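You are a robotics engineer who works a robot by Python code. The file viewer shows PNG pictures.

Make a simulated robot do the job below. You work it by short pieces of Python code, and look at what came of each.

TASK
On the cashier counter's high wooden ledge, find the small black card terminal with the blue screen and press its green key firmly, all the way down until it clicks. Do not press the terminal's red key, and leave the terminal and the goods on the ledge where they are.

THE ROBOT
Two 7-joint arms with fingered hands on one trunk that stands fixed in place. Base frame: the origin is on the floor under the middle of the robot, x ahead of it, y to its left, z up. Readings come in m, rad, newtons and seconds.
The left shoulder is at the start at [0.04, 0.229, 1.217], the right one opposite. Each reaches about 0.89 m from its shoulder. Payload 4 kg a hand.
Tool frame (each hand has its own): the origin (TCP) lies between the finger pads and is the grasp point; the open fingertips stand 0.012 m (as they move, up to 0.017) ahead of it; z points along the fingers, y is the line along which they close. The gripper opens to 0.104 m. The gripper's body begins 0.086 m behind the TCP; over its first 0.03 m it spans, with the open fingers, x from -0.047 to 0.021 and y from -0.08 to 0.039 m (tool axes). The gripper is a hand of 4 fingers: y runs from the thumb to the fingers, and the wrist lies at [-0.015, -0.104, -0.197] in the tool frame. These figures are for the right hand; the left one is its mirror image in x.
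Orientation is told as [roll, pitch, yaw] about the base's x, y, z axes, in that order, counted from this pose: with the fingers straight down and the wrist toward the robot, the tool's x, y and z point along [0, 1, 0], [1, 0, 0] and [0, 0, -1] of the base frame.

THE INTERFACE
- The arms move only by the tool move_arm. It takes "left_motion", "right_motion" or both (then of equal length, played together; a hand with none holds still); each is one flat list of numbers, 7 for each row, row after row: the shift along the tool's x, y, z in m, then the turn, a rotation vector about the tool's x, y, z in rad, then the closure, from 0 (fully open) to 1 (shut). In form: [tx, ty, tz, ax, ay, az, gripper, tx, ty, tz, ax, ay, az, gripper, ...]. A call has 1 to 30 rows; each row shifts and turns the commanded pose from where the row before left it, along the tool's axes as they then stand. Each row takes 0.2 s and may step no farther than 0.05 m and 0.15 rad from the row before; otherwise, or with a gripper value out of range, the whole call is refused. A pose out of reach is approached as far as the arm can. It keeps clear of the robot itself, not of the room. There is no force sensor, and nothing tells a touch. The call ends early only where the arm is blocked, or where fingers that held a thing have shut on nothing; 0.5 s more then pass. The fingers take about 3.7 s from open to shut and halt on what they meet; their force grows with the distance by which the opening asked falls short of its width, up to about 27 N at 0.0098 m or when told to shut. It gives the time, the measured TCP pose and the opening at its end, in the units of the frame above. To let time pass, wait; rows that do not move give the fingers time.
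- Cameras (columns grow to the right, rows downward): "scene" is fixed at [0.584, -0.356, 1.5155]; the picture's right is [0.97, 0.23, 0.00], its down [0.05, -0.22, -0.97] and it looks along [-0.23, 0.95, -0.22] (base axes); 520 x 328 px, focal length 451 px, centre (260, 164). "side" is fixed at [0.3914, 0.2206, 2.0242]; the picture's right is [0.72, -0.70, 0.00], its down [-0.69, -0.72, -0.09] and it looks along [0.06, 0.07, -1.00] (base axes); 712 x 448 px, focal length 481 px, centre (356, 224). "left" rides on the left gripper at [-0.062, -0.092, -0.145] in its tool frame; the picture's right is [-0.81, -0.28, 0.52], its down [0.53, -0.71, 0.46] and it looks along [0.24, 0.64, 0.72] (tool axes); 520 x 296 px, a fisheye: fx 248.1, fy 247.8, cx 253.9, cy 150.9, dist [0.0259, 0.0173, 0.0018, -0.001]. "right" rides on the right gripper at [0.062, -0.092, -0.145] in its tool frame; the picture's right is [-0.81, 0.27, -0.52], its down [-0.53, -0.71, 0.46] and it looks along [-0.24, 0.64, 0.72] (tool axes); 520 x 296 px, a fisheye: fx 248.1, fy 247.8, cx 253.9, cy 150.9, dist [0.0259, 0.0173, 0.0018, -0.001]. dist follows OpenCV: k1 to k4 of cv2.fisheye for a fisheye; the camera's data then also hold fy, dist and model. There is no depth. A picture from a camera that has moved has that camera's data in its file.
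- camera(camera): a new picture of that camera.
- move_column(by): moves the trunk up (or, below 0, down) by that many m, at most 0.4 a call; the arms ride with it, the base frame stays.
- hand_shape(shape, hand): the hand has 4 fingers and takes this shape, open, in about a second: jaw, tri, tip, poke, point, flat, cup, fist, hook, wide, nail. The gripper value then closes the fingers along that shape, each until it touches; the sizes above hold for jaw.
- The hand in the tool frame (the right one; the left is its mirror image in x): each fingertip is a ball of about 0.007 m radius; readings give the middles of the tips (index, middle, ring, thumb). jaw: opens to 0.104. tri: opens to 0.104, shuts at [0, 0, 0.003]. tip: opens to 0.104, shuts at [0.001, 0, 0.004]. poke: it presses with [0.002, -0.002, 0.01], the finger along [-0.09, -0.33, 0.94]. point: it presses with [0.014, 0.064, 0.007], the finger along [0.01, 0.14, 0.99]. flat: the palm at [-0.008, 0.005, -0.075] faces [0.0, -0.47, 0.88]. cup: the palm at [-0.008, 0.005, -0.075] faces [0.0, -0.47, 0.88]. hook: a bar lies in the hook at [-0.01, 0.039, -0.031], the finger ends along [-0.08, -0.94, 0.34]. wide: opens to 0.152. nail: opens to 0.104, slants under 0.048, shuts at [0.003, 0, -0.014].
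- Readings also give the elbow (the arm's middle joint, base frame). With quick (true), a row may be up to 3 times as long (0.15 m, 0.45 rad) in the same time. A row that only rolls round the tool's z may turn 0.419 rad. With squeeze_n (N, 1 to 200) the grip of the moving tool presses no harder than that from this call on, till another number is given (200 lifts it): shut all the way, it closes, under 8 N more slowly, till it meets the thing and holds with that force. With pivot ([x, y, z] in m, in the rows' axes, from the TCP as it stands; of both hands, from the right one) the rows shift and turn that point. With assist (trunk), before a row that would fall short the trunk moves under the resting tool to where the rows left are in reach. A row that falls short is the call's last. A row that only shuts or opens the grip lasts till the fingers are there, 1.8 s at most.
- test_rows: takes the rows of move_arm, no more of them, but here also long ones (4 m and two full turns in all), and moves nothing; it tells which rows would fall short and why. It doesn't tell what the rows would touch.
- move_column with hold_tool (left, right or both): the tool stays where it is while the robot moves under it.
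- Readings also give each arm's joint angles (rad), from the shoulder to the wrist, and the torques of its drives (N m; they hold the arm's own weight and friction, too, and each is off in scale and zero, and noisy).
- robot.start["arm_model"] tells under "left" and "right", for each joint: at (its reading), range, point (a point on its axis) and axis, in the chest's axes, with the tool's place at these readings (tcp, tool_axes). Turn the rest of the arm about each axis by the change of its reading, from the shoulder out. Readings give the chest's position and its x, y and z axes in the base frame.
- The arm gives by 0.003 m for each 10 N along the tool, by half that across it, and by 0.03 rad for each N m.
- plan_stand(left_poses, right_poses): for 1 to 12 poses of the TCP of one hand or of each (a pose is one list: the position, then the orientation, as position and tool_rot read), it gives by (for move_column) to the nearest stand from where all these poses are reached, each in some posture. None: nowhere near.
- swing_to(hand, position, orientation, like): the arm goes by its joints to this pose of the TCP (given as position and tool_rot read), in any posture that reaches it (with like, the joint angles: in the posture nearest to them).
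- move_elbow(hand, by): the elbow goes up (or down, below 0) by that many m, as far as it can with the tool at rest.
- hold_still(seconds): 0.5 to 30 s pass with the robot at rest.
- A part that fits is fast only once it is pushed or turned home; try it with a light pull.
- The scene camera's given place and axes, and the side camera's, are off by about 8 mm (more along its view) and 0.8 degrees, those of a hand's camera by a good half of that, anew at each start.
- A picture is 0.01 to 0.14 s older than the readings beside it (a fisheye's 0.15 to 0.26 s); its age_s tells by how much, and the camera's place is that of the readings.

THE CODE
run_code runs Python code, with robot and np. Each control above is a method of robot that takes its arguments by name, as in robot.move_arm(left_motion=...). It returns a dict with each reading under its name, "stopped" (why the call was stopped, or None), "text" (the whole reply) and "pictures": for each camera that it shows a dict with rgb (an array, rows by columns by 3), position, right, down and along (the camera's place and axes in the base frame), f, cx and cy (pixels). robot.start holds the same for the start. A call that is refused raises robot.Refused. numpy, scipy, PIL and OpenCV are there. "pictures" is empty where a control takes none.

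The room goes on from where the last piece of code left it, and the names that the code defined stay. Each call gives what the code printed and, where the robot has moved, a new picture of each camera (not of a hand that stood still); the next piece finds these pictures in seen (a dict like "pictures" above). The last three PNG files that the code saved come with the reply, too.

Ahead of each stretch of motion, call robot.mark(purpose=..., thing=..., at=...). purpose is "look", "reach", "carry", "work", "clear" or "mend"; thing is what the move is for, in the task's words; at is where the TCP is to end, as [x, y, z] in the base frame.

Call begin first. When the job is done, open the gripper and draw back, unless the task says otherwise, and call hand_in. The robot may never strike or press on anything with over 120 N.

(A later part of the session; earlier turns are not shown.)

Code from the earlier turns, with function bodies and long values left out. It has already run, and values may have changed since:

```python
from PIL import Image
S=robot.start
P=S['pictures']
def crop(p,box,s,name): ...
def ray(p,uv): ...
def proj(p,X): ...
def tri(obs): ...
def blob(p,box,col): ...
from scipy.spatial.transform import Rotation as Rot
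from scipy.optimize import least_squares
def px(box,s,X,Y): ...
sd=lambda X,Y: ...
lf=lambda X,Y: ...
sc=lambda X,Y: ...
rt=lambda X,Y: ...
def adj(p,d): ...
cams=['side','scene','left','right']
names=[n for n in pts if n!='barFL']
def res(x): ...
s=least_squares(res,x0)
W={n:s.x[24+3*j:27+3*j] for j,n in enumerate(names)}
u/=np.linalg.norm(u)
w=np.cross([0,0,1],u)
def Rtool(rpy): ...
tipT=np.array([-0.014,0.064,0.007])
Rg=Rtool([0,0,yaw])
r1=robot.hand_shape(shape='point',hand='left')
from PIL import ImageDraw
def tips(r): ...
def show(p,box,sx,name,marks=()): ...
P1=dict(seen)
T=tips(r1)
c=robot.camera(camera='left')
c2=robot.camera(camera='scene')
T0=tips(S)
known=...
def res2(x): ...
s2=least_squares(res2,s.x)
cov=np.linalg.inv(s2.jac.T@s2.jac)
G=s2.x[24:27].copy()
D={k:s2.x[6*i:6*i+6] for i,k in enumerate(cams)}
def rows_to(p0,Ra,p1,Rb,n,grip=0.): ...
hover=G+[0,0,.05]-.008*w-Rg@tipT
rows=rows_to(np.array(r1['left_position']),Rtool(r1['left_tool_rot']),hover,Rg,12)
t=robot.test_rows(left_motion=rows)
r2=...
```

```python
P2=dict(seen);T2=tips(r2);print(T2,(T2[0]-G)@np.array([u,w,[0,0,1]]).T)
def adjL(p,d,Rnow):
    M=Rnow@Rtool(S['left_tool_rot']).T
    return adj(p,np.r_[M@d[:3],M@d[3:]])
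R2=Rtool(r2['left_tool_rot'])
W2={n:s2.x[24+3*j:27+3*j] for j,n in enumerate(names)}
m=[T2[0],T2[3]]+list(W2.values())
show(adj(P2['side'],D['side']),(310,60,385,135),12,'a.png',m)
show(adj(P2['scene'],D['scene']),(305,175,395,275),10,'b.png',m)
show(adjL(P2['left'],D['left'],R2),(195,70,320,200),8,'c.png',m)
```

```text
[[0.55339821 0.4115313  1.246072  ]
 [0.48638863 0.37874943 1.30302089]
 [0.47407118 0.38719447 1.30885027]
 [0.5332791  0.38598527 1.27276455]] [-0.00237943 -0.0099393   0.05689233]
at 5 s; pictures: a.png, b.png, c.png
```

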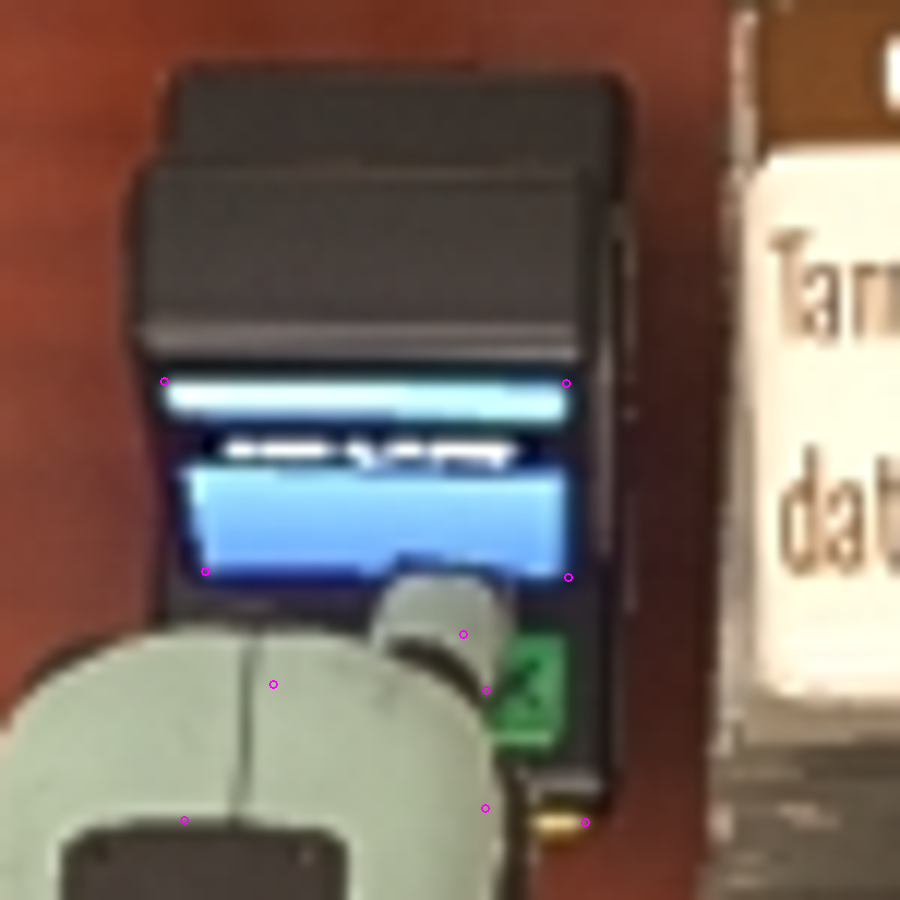

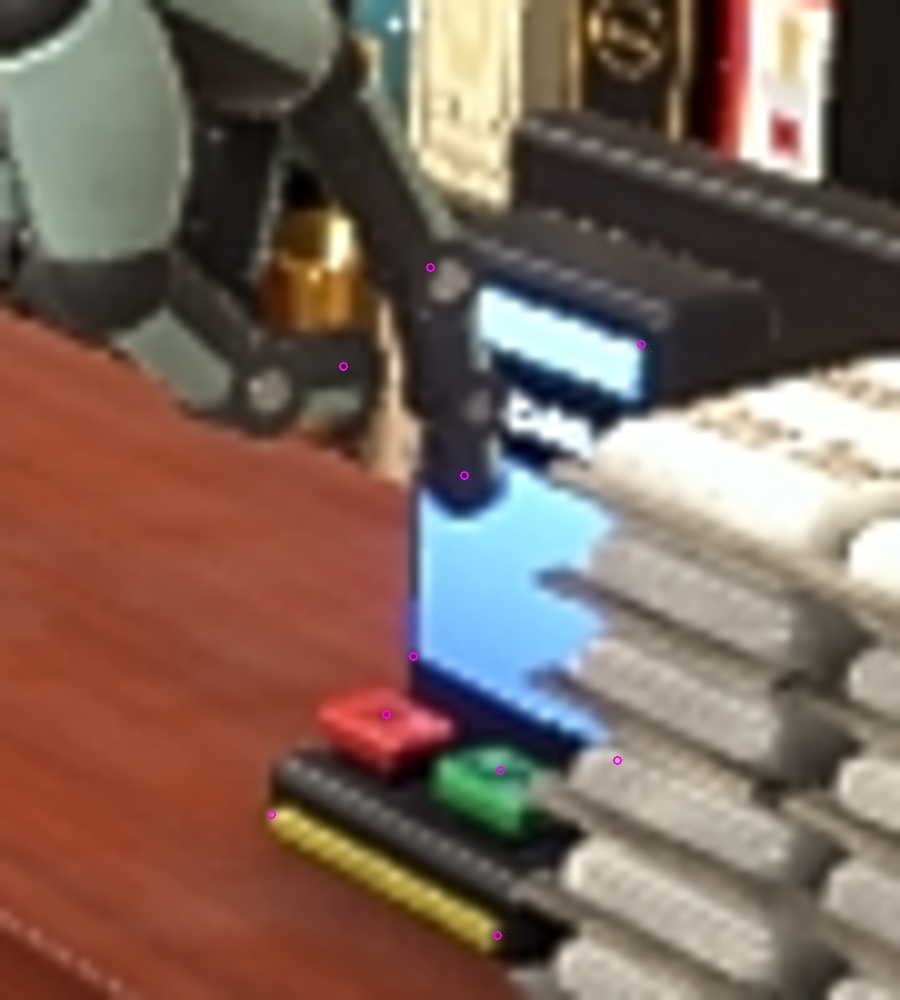

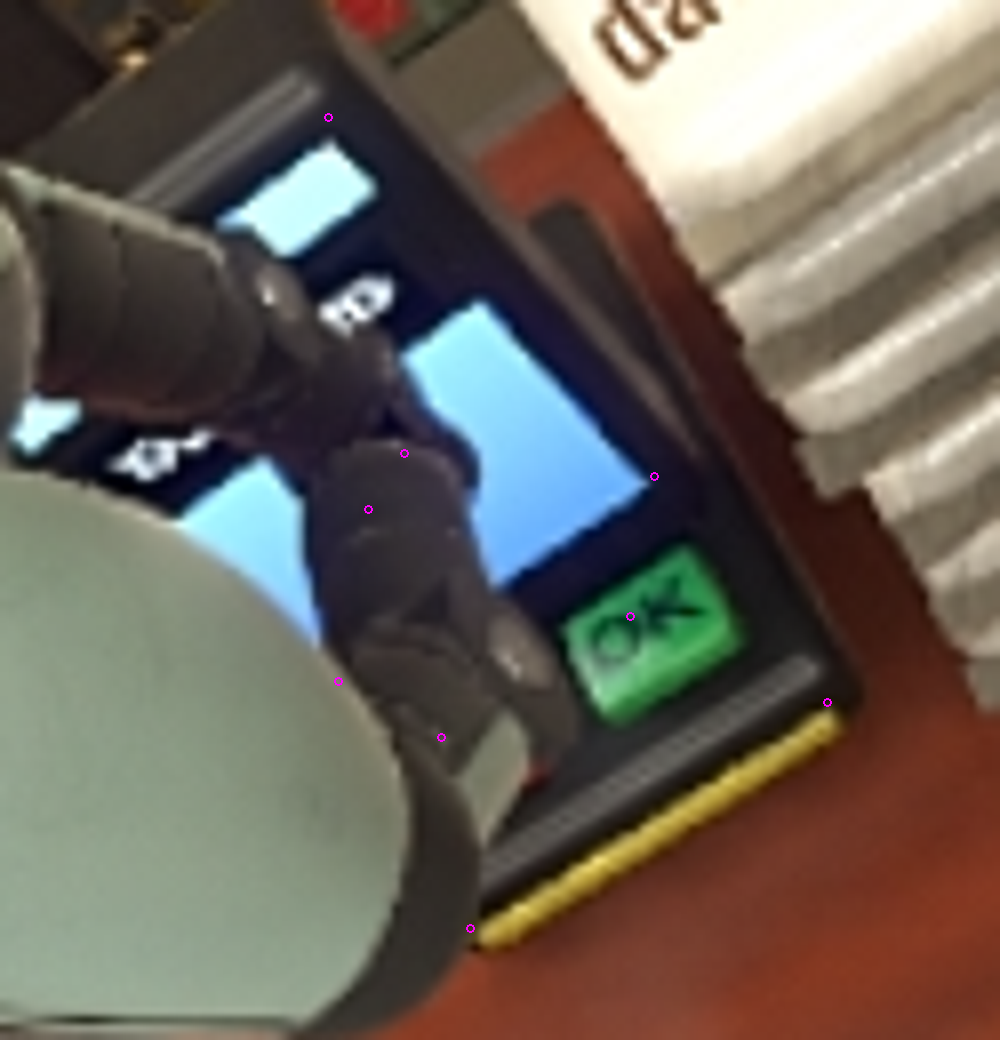

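```python
l2=lambda X,Y:px((195,70),8,X,Y)
new={'green':l2(645,620),'scrTR':l2(333,140),'scrBR':l2(648,484),'yelL':l2(480,940),'yelR':l2(838,718)}
def res3(x):
    out=list(res2(x));cl=adjL(P2['left'],x[12:18],R2)
    for n,uv in new.items():
        j=names.index(n);out+=list((proj(cl,x[24+3*j:27+3*j])-uv)/.8)
    out+=list((proj(cl,T2[0])-l2(420,475))/1.2)+list((proj(cl,T2[3])-l2(385,515))/2)
    out+=list((proj(adj(P2['scene'],x[6:12]),T2[0])-px((305,175),10,463,478))/.6)
    return np.array(out)
s3=least_squares(res3,s2.x);cov=np.linalg.inv(s3.jac.T@s3.jac)
G=s3.x[24:27].copy();print(s3.cost,G,np.sqrt(np.diag(cov))[24:27]);D={k:s3.x[6*i:6*i+6] for i,k in enumerate(cams)}
W3={n:s3.x[24+3*j:27+3*j] for j,n in enumerate(names)};F=np.array([u,w,[0,0,1]])
for n in W3: print(n,(F@(W3[n]-G)).round(4))
print('tip',F@(T2[0]-G))
def jac(r):
    m=S['arm_model']['left'];pt=np.array(m['point']);ax=np.array(m['axis']);tcp=np.array(m['tcp']);dq=np.array(r['left_joint angles'])-m['at']
    for i in range(7):
        R=Rot.from_rotvec(ax[i]*dq[i]).as_matrix()
        pt[i+1:]=(pt[i+1:]-pt[i])@R.T+pt[i];ax[i+1:]=ax[i+1:]@R.T;tcp=R@(tcp-pt[i])+pt[i]
    A=np.array(r['chest axes']);c=np.array(r['chest position']);pt=pt@A+c;ax=ax@A
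    return np.cross(ax,tips(r)[0]-pt),tcp@A+c
print(jac(r2))
```

```text
17.572749828801708 [0.56240663 0.41556568 1.18977145] [0.0007316  0.00106238 0.00131324]
green [0. 0. 0.]
red [-0.0319  0.0009 -0.0008]
scrTL [-0.043   0.0173  0.0801]
scrTR [0.0109 0.0171 0.0804]
scrBL [-0.042   0.0164  0.0038]
scrBR [0.0113 0.0158 0.0041]
yelL [-0.0463 -0.0136 -0.0232]
yelR [ 0.0148 -0.0137 -0.0225]
tip [-0.00356666 -0.00920363  0.05630055]
(array([[-2.94273425e-02,  4.83805116e-05,  5.13232458e-01],
       [ 4.01317456e-02, -1.41642653e-01,  1.77814287e-01],
       [ 1.00733870e-01, -3.39342939e-01,  3.45459373e-01],
       [-1.66301498e-01, -2.47330429e-01, -2.79756211e-01],
       [-1.18457705e-01, -1.55058513e-01, -1.67234361e-01],
       [ 1.87295726e-01, -1.91155703e-01,  5.31236441e-02],
       [ 8.78701706e-03,  3.72708664e-02,  2.48897548e-02]]), array([0.48300723, 0.37766045, 1.2512565 ]))
at 5 s; pictures: none, as the robot has not moved
```

```python
lat=0.0028*u+0.008*w
dz=[.004,.009,.012,.011,.008,.005,.004,.003,.002,.0015];fl=[.12,.3,.36,.22,0,0,0,0,0,0]
rows=[]
for a,b in zip(dz,fl): rows+=[float(v) for v in R2.T@(lat*b+np.array([0,0,-a]))]+[0,0,0,0]
end=np.array(r2['left_position'])+lat-[0,0,sum(dz)]
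robot.mark(purpose='work',thing='green key of the card terminal',at=[float(v) for v in end])
r3=robot.move_arm(left_motion=rows);print(end);print(r3['text'],r3['stopped'])
print('tip',F@(tips(r3)[0]-G));print(np.array(r3['left_joint torques'])-r2['left_joint torques'])
def views(r):
    Q={k:robot.camera(camera=k)['pictures'][k] for k in('side','scene','left')}
    show(Q['side'],(310,60,385,135),12,'a.png');show(Q['scene'],(315,205,385,275),14,'b.png');show(Q['left'],(170,40,320,190),6,'c.png')
    return Q
P3=views(r3)
```

```text
[0.5065169  0.38031791 1.1864    ]
t: 7.6
left_position: [0.5068, 0.3798, 1.1884]
left_tool_rot: [0.001, -0.005, 0.79]
left_opening: 0.0959
left_shape: point
left_fingertips: [[-0.0146, 0.0628, -0.0011], [0.0105, -0.0073, -0.0571], [0.0252, -0.01, -0.0629], [-0.0177, 0.0309, -0.0269]]
left_joint angles: [-0.288, 2.3, 0.447, 1.986, 1.56, -1.293, 1.58]
left_joint torques: [9.06, 8.66, 3.65, -2.47, -0.04, 0.08, 0.28]
left_elbow: [0.1355, 0.4798, 1.4391]
right_position: [0.3782, 0.064, 1.4183]
right_tool_rot: [-0.001, 0.001, -0.002]
right_opening: 0.1035
right_shape: jaw
right_fingertips: [[0.0057, 0.058, 0.003], [-0.0112, 0.0589, 0.0034], [-0.028, 0.0591, 0.0001], [-0.0004, -0.0586, 0.0022]]
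right_joint angles: [2.541, 0.136, -1.419, 1.459, 1.864, -1.792, 1.379]
right_joint torques: [15.62, 2.99, 4.11, -6.01, -0.6, 0.27, 0.06]
right_elbow: [0.2305, -0.2452, 1.5039]
left joints allow a turn about the tool's z of: [3.316, -1.396]
trunk travel left (down, up): [-0.423, 0.084]
chest position: [0.0163, 0.0002, 1.2163]
chest axes: [[0.9999, 0.0, -0.0131], [0.0, 1.0, 0.0001], [0.0131, -0.0001, 0.9999]] None
tip [ 2.72899529e-04 -1.75115300e-03  2.79367115e-05]
[-0.83 -0.56 -1.14  1.44  0.28 -0.07  0.03]
at 8 s; pictures: scene, left, side, a.png, b.png, c.png
```

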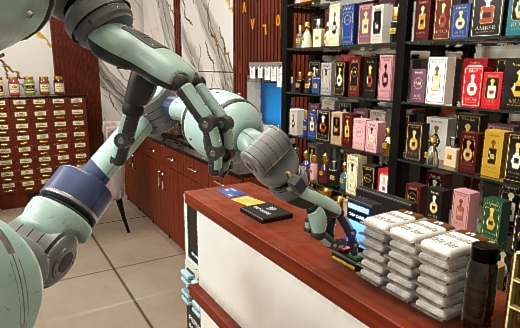

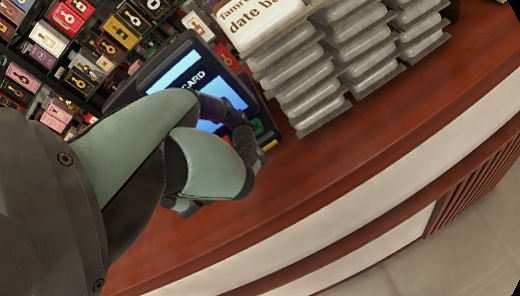

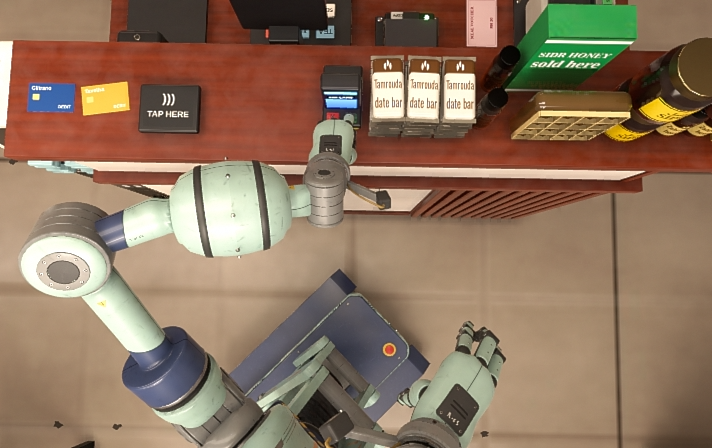

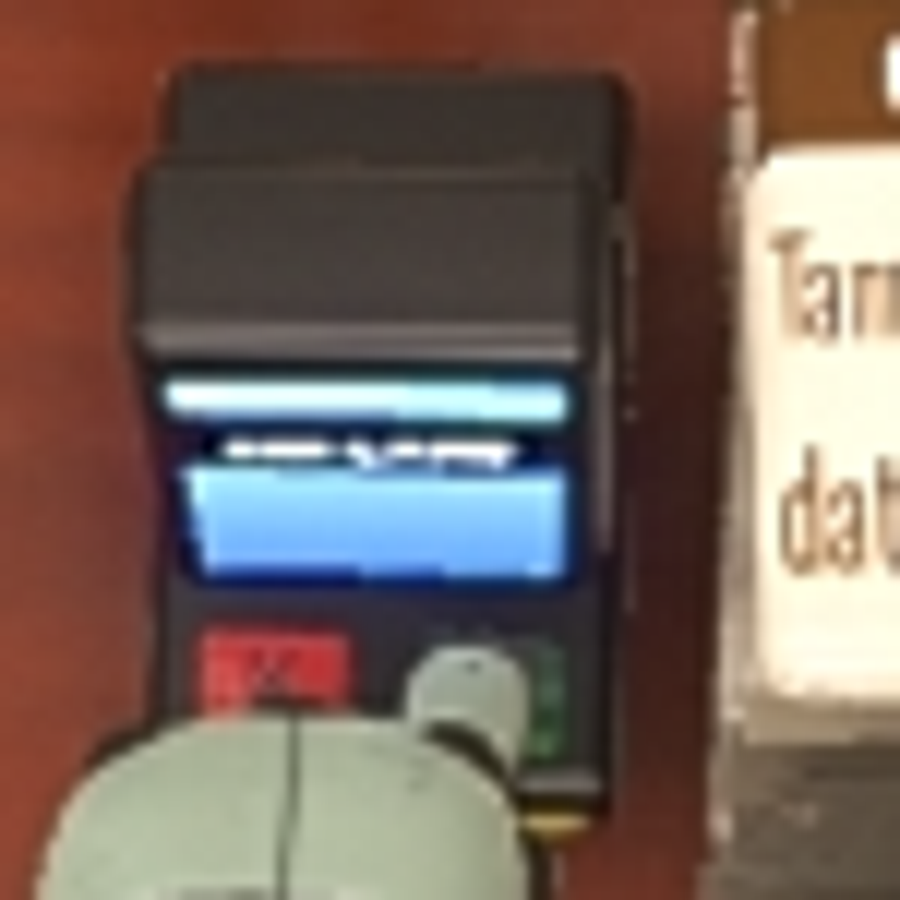

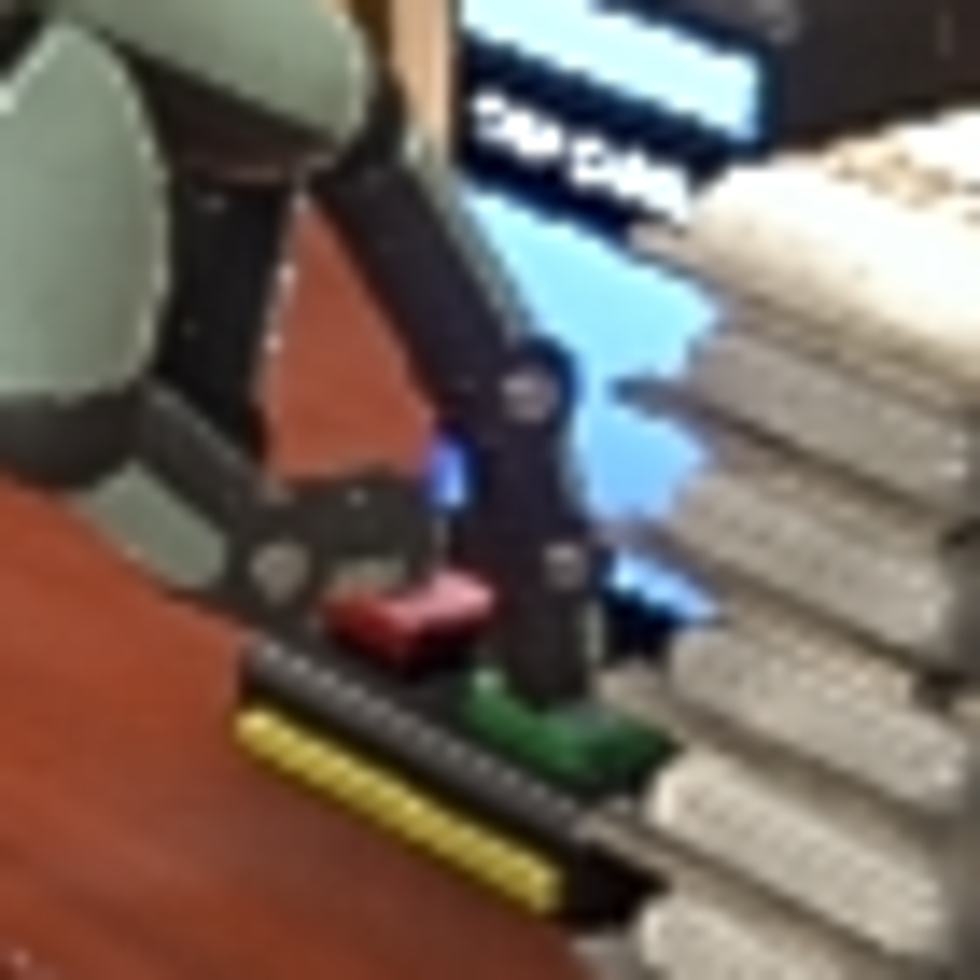

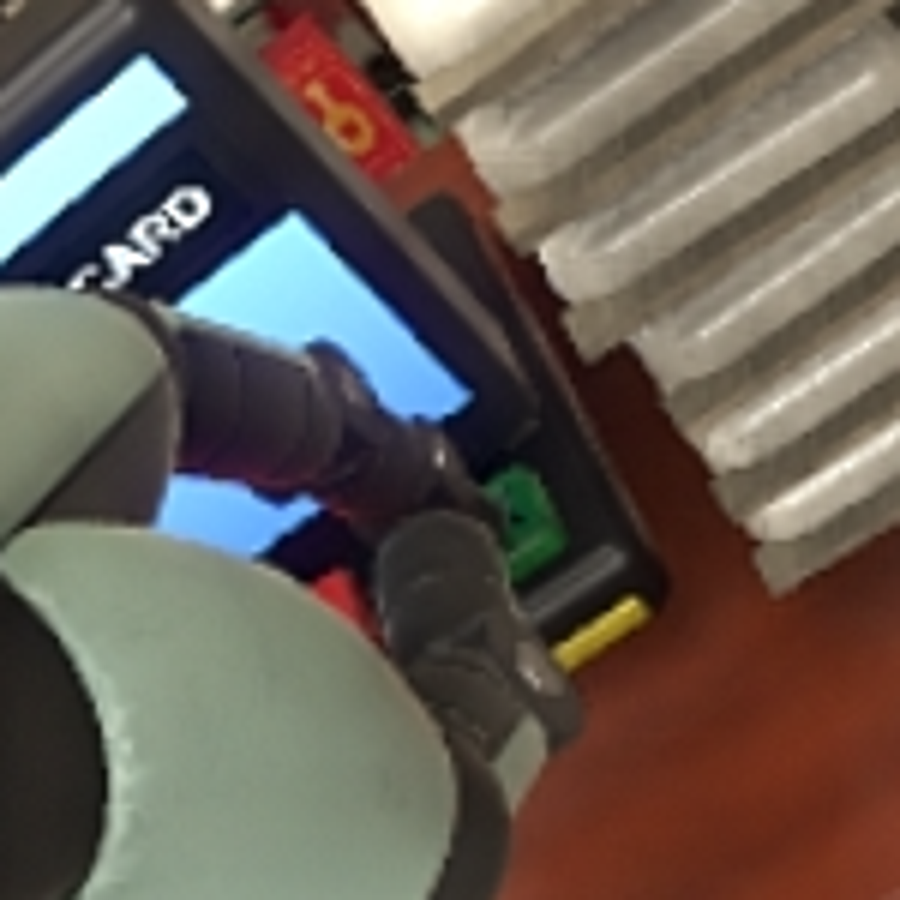

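```python
R3=Rtool(r3['left_tool_rot'])
rows=[]
for a in (.0015,.0015,.001): rows+=[0,0,a,0,0,0,0]
robot.mark(purpose='work',thing='green key of the card terminal',at=[float(v) for v in end-[0,0,.004]])
r4=robot.move_arm(left_motion=rows);print(r4['text'],r4['stopped'])
print('tip',F@(tips(r4)[0]-G));dt=np.array(r4['left_joint torques'])-r2['left_joint torques'];print(dt,np.linalg.lstsq(jac(r4)[0],dt,rcond=None)[0])
P4=views(r4)
box=(328,232,372,272)
im=np.hstack([np.array(Image.fromarray(q['scene']['rgb']).crop(box).resize((44*11,40*11),Image.BICUBIC)) for q in(P2,P3,P4)]);Image.fromarray(im).save('a.png')
```

```text
t: 8.5
left_position: [0.5067, 0.3797, 1.1877]
left_tool_rot: [-0.004, -0.02, 0.791]
left_opening: 0.0
left_shape: point
left_fingertips: [[-0.0138, 0.0638, -0.0009], [0.0105, -0.0073, -0.0571], [0.0252, -0.01, -0.0629], [-0.0177, 0.0309, -0.0269]]
left_joint angles: [-0.29, 2.3, 0.443, 1.997, 1.543, -1.288, 1.597]
left_joint torques: [6.98, 8.76, 2.11, -1.56, 0.58, 0.15, 0.2]
left_elbow: [0.1355, 0.4798, 1.4391]
right_position: [0.3763, 0.0622, 1.4189]
right_tool_rot: [-0.001, -0.001, -0.002]
right_opening: 0.1035
right_shape: jaw
right_fingertips: [[0.0057, 0.058, 0.003], [-0.0112, 0.0589, 0.0034], [-0.028, 0.0591, 0.0001], [-0.0004, -0.0586, 0.0022]]
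right_joint angles: [2.541, 0.136, -1.419, 1.459, 1.864, -1.791, 1.379]
right_joint torques: [15.34, 2.86, 3.9, -5.98, -0.62, 0.21, 0.03]
right_elbow: [0.2305, -0.2452, 1.5039]
left joints allow a turn about the tool's z of: [3.316, -1.571]
trunk travel left (down, up): [-0.423, 0.084]
chest position: [0.0166, -0.0004, 1.2164]
chest axes: [[0.9999, 0.0, -0.0122], [0.0, 1.0, 0.0006], [0.0122, -0.0006, 0.9999]] None
tip [-0.00059568 -0.00090379  0.00015947]
[-2.91 -0.46 -2.68  2.35  0.9   0.   -0.05] [-1.49422009 -0.47556168 -5.88579764]
at 9 s; pictures: scene, left, side, b.png, c.png, a.png
```

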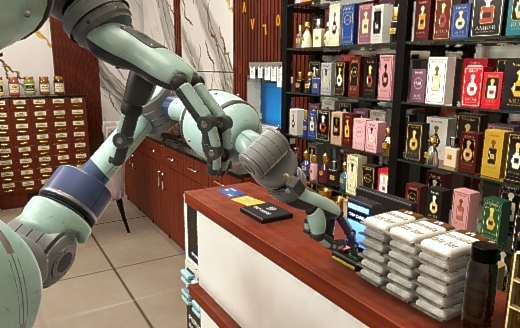

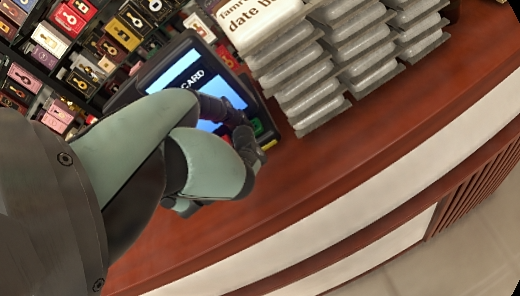

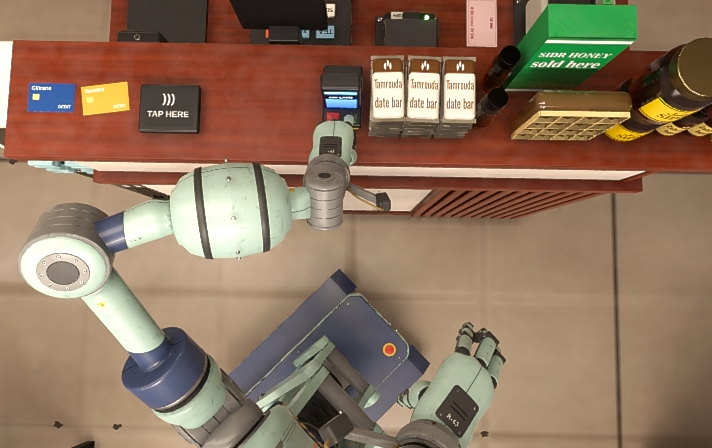

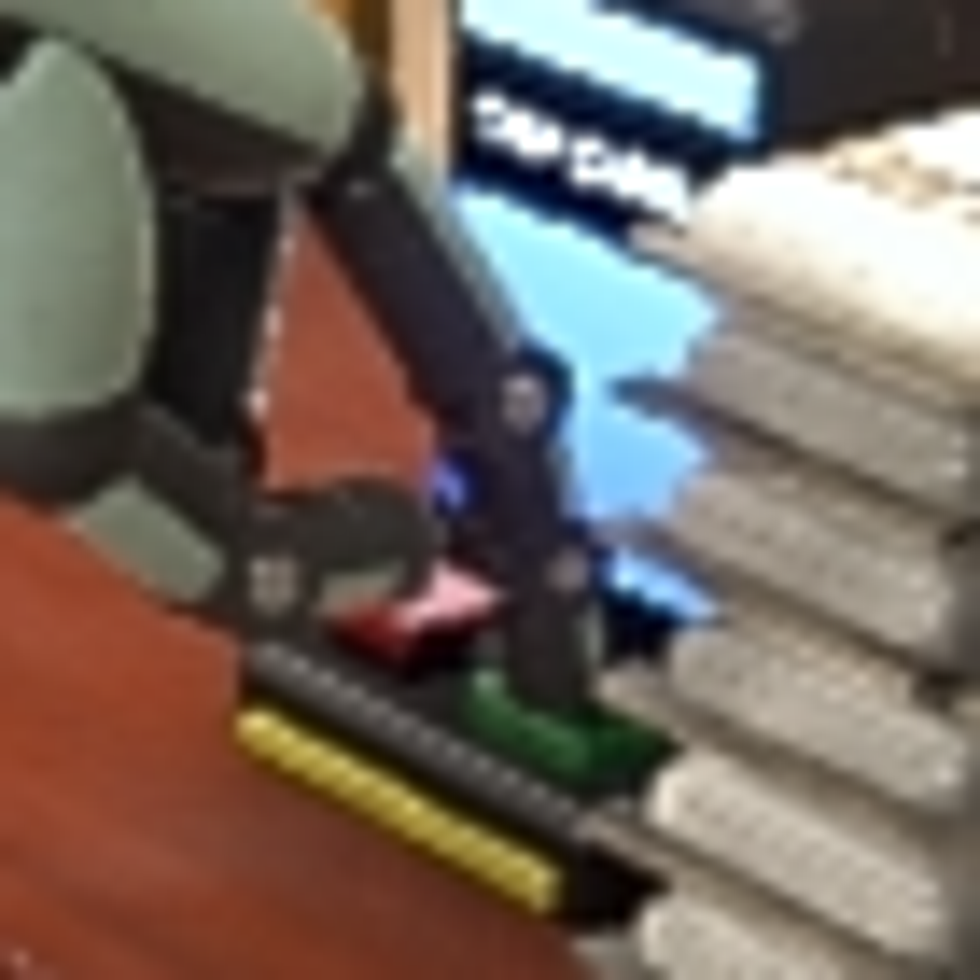

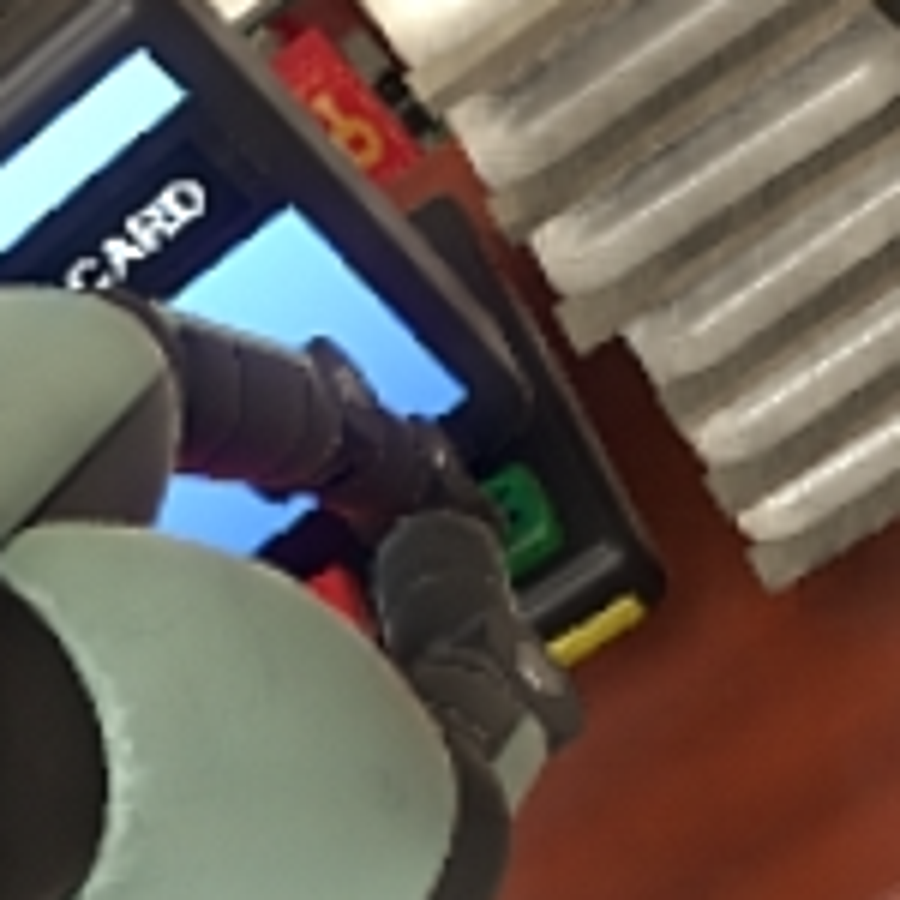

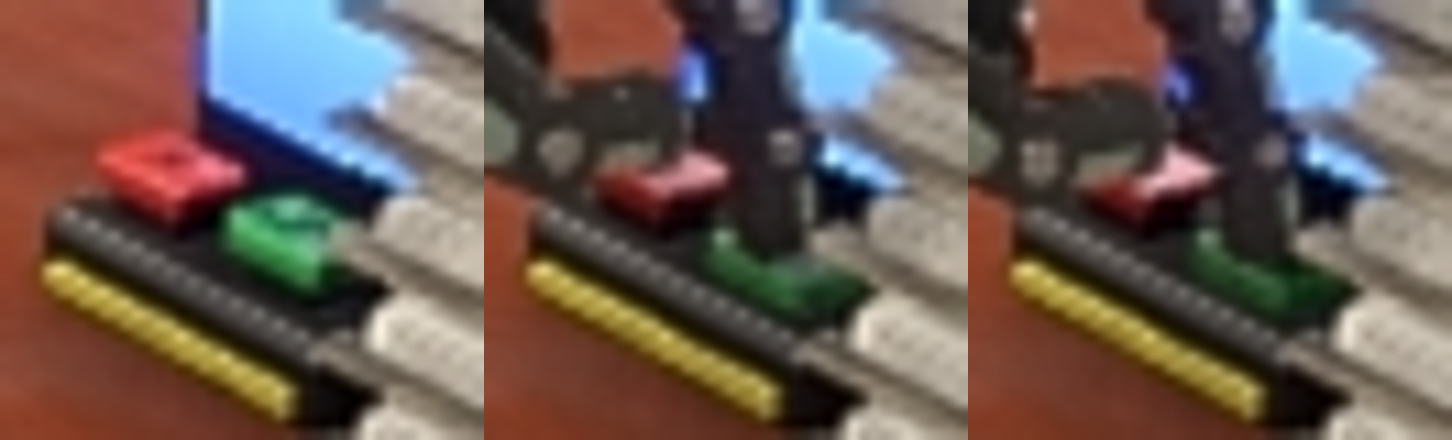

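```python
rows=[]
for a in (.002,.002,.001): rows+=[0,0,a,0,0,0,0]
robot.mark(purpose='work',thing='green key of the card terminal',at=[float(v) for v in end-[0,0,.009]])
r5=robot.move_arm(left_motion=rows);print(r5['text'],r5['stopped'])
print('tip',F@(tips(r5)[0]-G));dt=np.array(r5['left_joint torques'])-r2['left_joint torques'];print(dt,np.linalg.lstsq(jac(r5)[0],dt,rcond=None)[0])
P5=views(r5)
im=np.hstack([np.array(Image.fromarray(q['scene']['rgb']).crop(box).resize((44*11,40*11),Image.BICUBIC)) for q in(P2,P4,P5)]);Image.fromarray(im).save('a.png')
```

```text
t: 9.5
left_position: [0.507, 0.3792, 1.1868]
left_tool_rot: [-0.009, -0.034, 0.791]
left_opening: 0.0
left_shape: point
left_fingertips: [[-0.012, 0.0643, -0.0003], [0.0105, -0.0073, -0.0571], [0.0252, -0.01, -0.0629], [-0.0177, 0.0309, -0.0269]]
left_joint angles: [-0.288, 2.3, 0.438, 2.011, 1.522, -1.283, 1.618]
left_joint torques: [4.39, 6.98, 0.39, -0.61, 1.26, 0.21, 0.09]
left_elbow: [0.1355, 0.4798, 1.4391]
right_position: [0.3754, 0.0614, 1.4182]
right_tool_rot: [-0.001, -0.001, -0.002]
right_opening: 0.1035
right_shape: jaw
right_fingertips: [[0.0057, 0.058, 0.003], [-0.0112, 0.0589, 0.0034], [-0.028, 0.0591, 0.0001], [-0.0004, -0.0586, 0.0022]]
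right_joint angles: [2.541, 0.136, -1.419, 1.459, 1.862, -1.791, 1.379]
right_joint torques: [15.53, 2.76, 4.2, -6.1, -0.73, 0.25, 0.07]
right_elbow: [0.2305, -0.2452, 1.5039]
left joints allow a turn about the tool's z of: [3.316, -1.571]
trunk travel left (down, up): [-0.423, 0.084]
chest position: [0.0142, -0.0009, 1.2176]
chest axes: [[0.9999, 0.0, -0.0115], [0.0, 1.0, 0.001], [0.0115, -0.001, 0.9999]] None
tip [-0.00183035 -0.00056784 -0.00037792]
[-5.5  -2.24 -4.4   3.3   1.58  0.06 -0.16] [ 9.86621813e-03  2.95332951e-01 -1.11703505e+01]
at 10 s; pictures: scene, side, b.png, c.png, a.png
```

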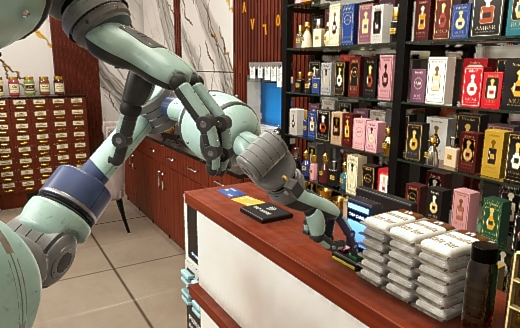

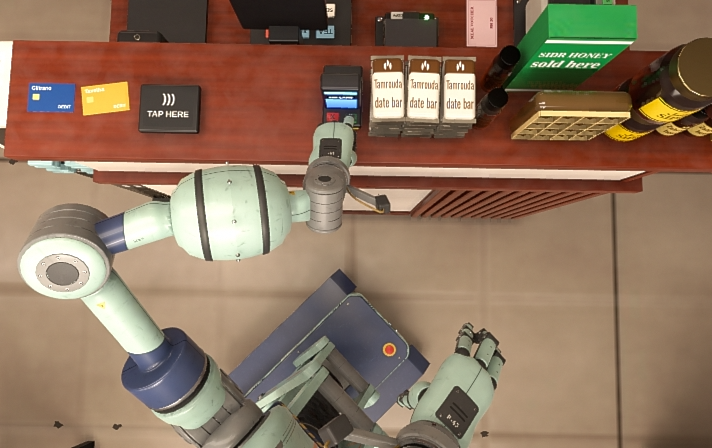

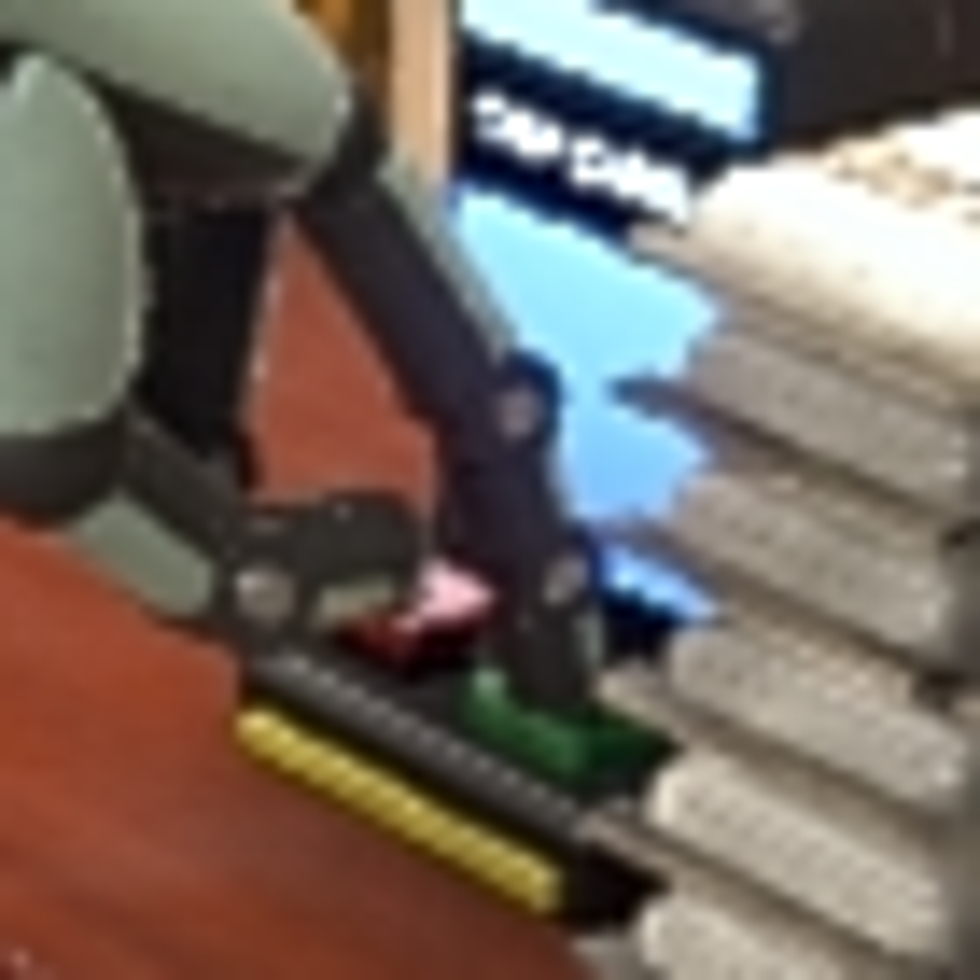

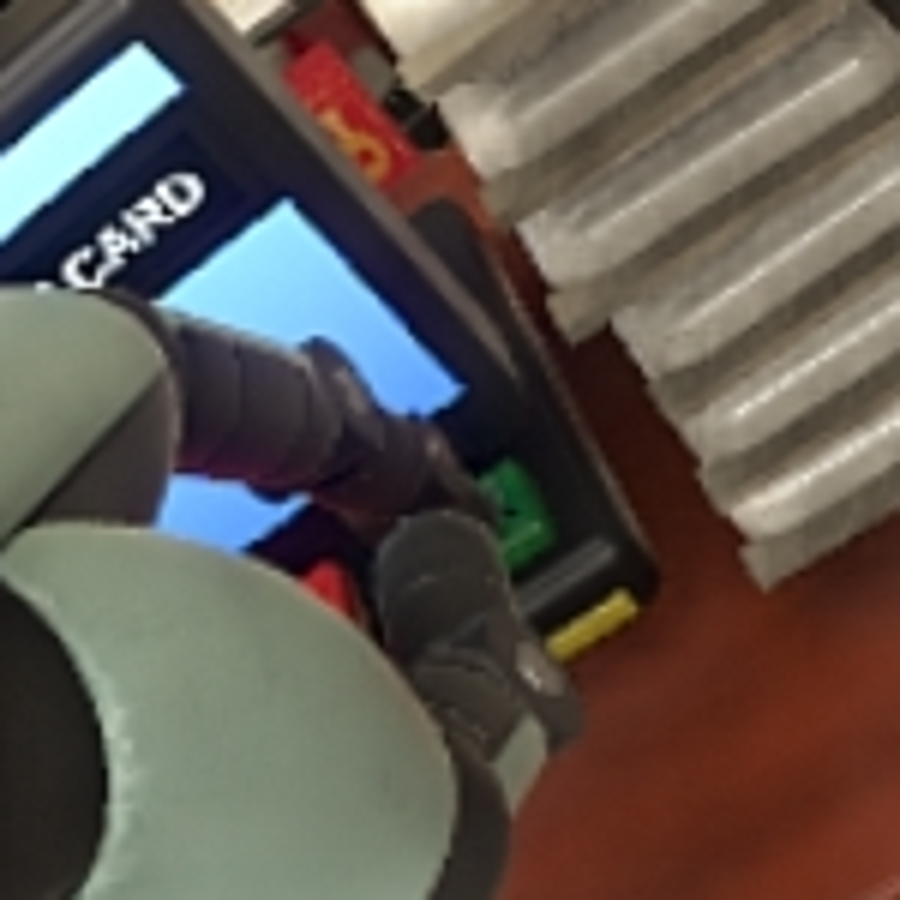

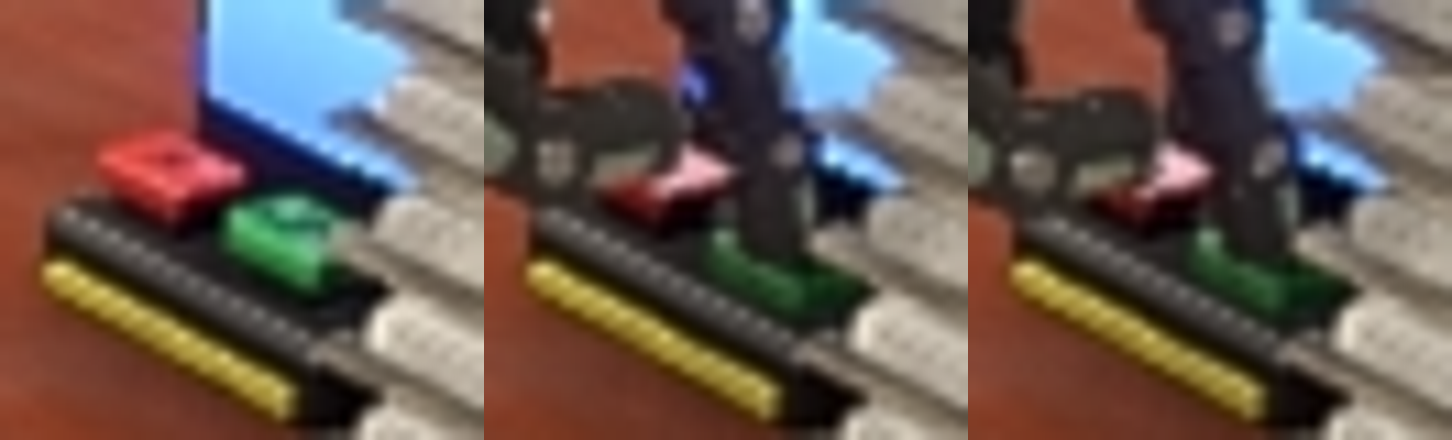

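```python
up=[.006,.014,.022,.028,.03,.028,.02,.012,.005];bk=[0,0,.001,.005,.011,.015,.015,.010,.004]
rows=[]
for a,b in zip(up,bk): rows+=[0,-b,-a,0,0,0,0]
fin=end-[0,0,.009]+[0,0,sum(up)]-sum(bk)*w
t=robot.test_rows(left_motion=rows);print(t['text'])
if 'every row is in reach' in t['text']:
    robot.mark(purpose='clear',thing='green key of the card terminal',at=[float(v) for v in fin])
    r6=robot.move_arm(left_motion=rows);print(r6['text'],r6['stopped'])
    P6=views(r6)
    bx=(310,45,480,145)
    Image.fromarray(np.vstack([np.array(Image.fromarray(q['side']['rgb']).crop(bx).resize((850,500),Image.BICUBIC)) for q in(P,P6)])).save('a.png')
    bx=(320,180,420,290)
    Image.fromarray(np.hstack([np.array(Image.fromarray(q['scene']['rgb']).crop(bx).resize((700,770),Image.BICUBIC)) for q in(P,P6)])).save('b.png')
```

```text
every row is in reach
left fingertips at the last pose, as now bent (base frame): [[0.519, 0.373, 1.344], [0.452, 0.339, 1.4], [0.44, 0.347, 1.406], [0.499, 0.346, 1.371]]
t: 12.4
left_position: [0.4654, 0.3381, 1.3424]
left_tool_rot: [0.001, -0.001, 0.79]
left_opening: 0.0961
left_shape: point
left_fingertips: [[-0.0138, 0.0615, -0.0004], [0.0105, -0.0073, -0.0571], [0.0252, -0.01, -0.0629], [-0.0177, 0.0309, -0.0269]]
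left_joint angles: [-0.192, 2.372, 0.747, 1.785, 1.794, -1.641, 1.4]
left_joint torques: [8.6, 8.79, 3.98, -4.09, -0.43, 0.27, 0.26]
left_elbow: [0.1141, 0.4543, 1.4697]
right_position: [0.377, 0.0631, 1.4169]
right_tool_rot: [-0.001, 0.001, -0.002]
right_opening: 0.1035
right_shape: jaw
right_fingertips: [[0.0057, 0.058, 0.003], [-0.0112, 0.0589, 0.0034], [-0.028, 0.0591, 0.0001], [-0.0004, -0.0586, 0.0022]]
right_joint angles: [2.541, 0.136, -1.419, 1.459, 1.864, -1.792, 1.379]
right_joint torques: [16.36, 3.07, 3.66, -6.01, -0.7, 0.26, 0.03]
right_elbow: [0.2305, -0.2452, 1.5039]
left joints allow a turn about the tool's z of: [2.618, -0.698]
trunk travel left (down, up): [-0.423, 0.084]
chest position: [0.0157, -0.0004, 1.2171]
chest axes: [[0.9999, -0.0001, -0.0132], [0.0001, 1.0, 0.0001], [0.0132, -0.0001, 0.9999]] None
at 12 s; pictures: scene, left, side, c.png, a.png, b.png
```

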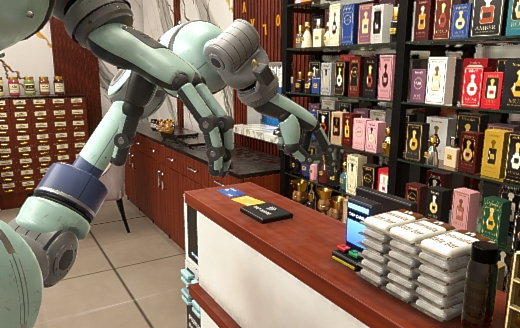

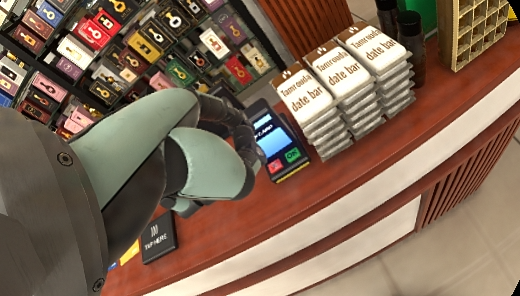

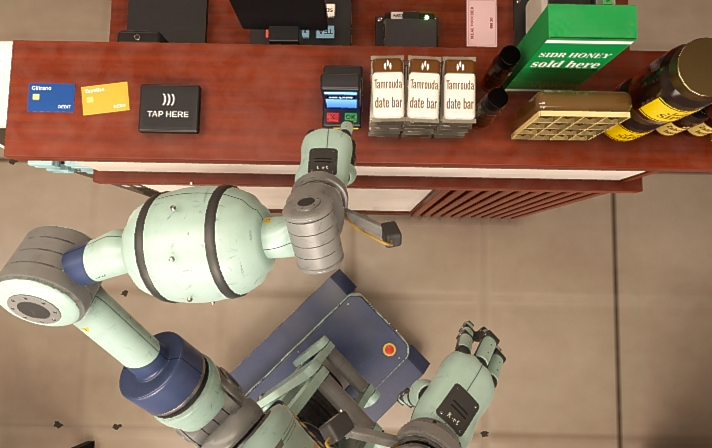

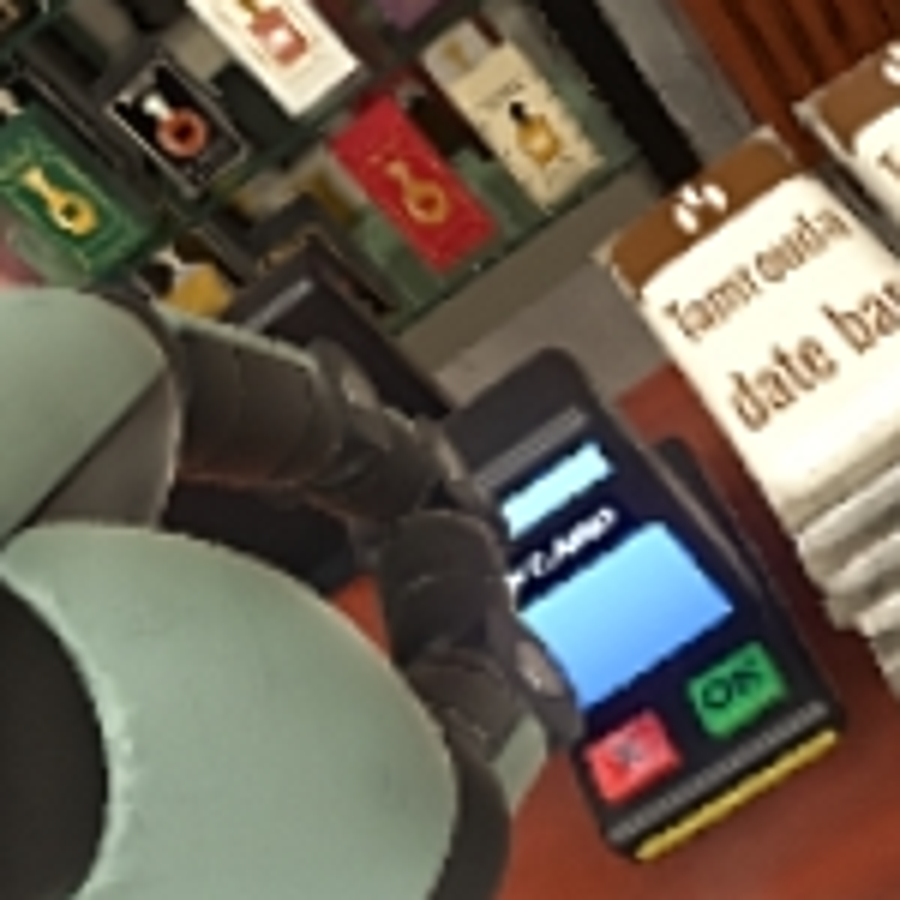

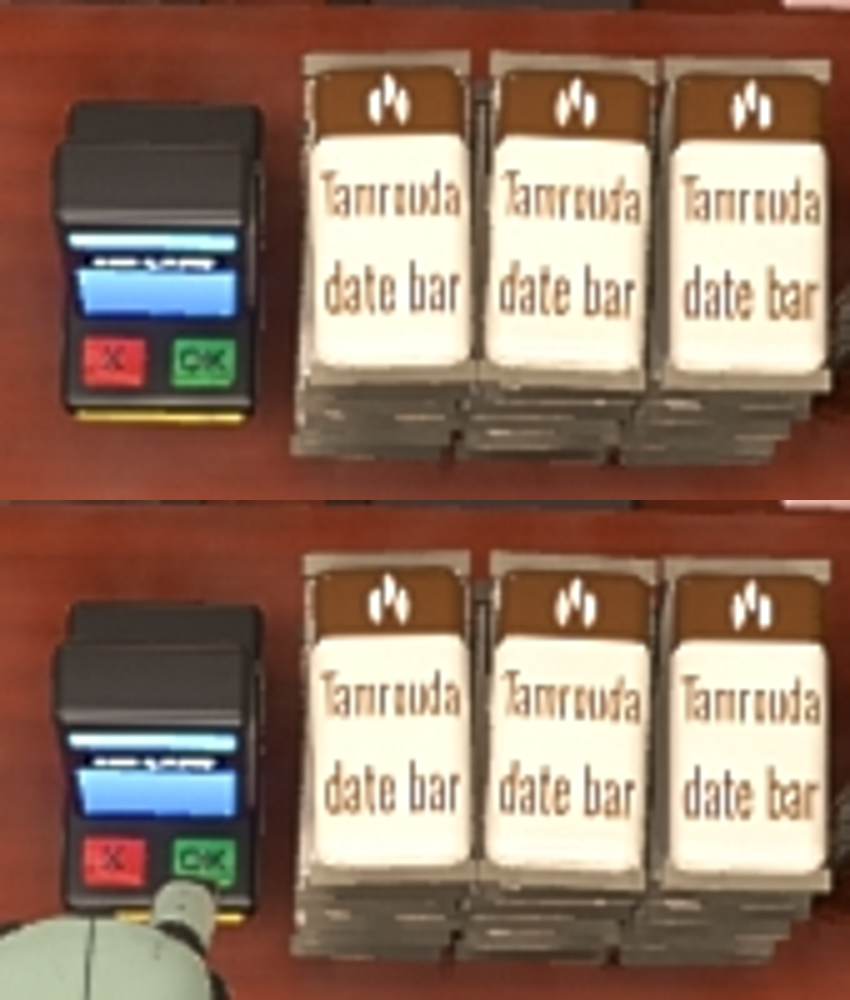

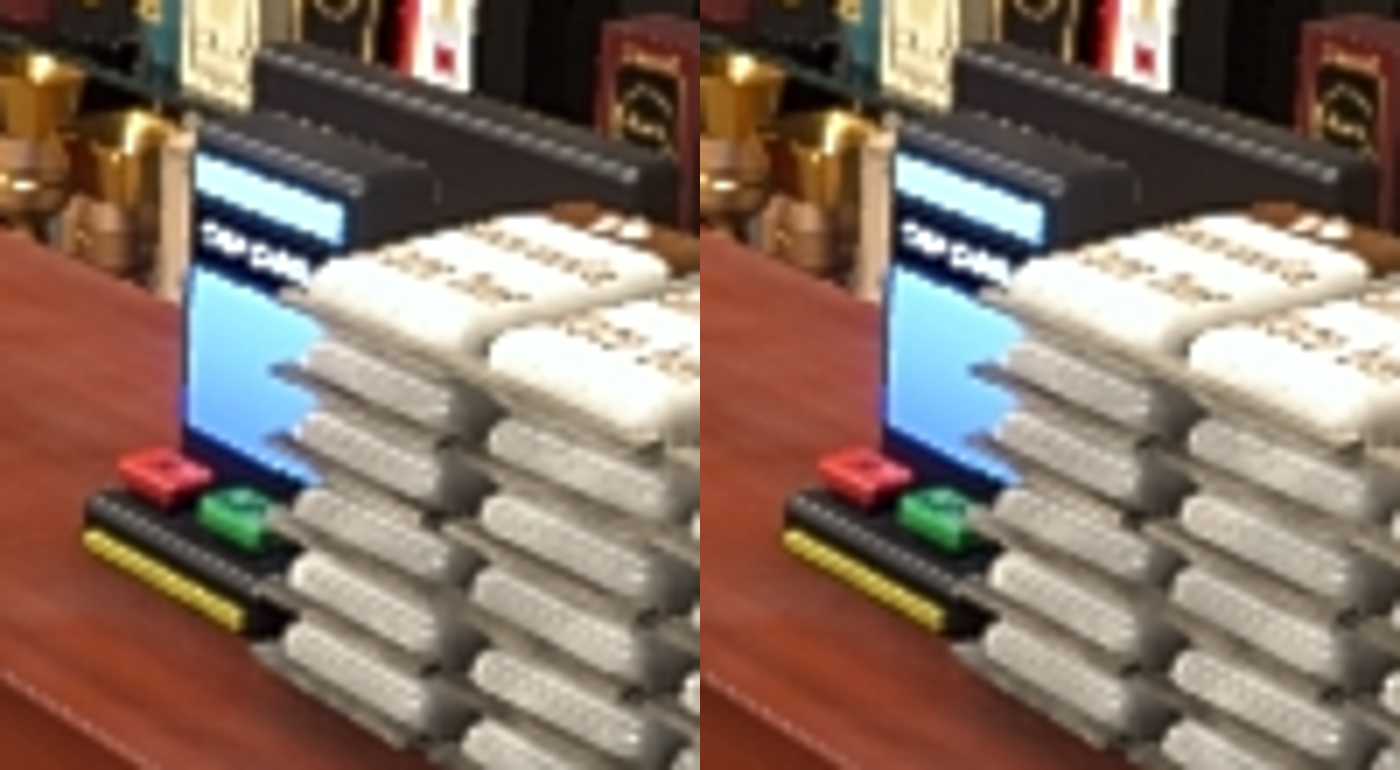

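Request:
hand_in()

```text
Handed in.
```

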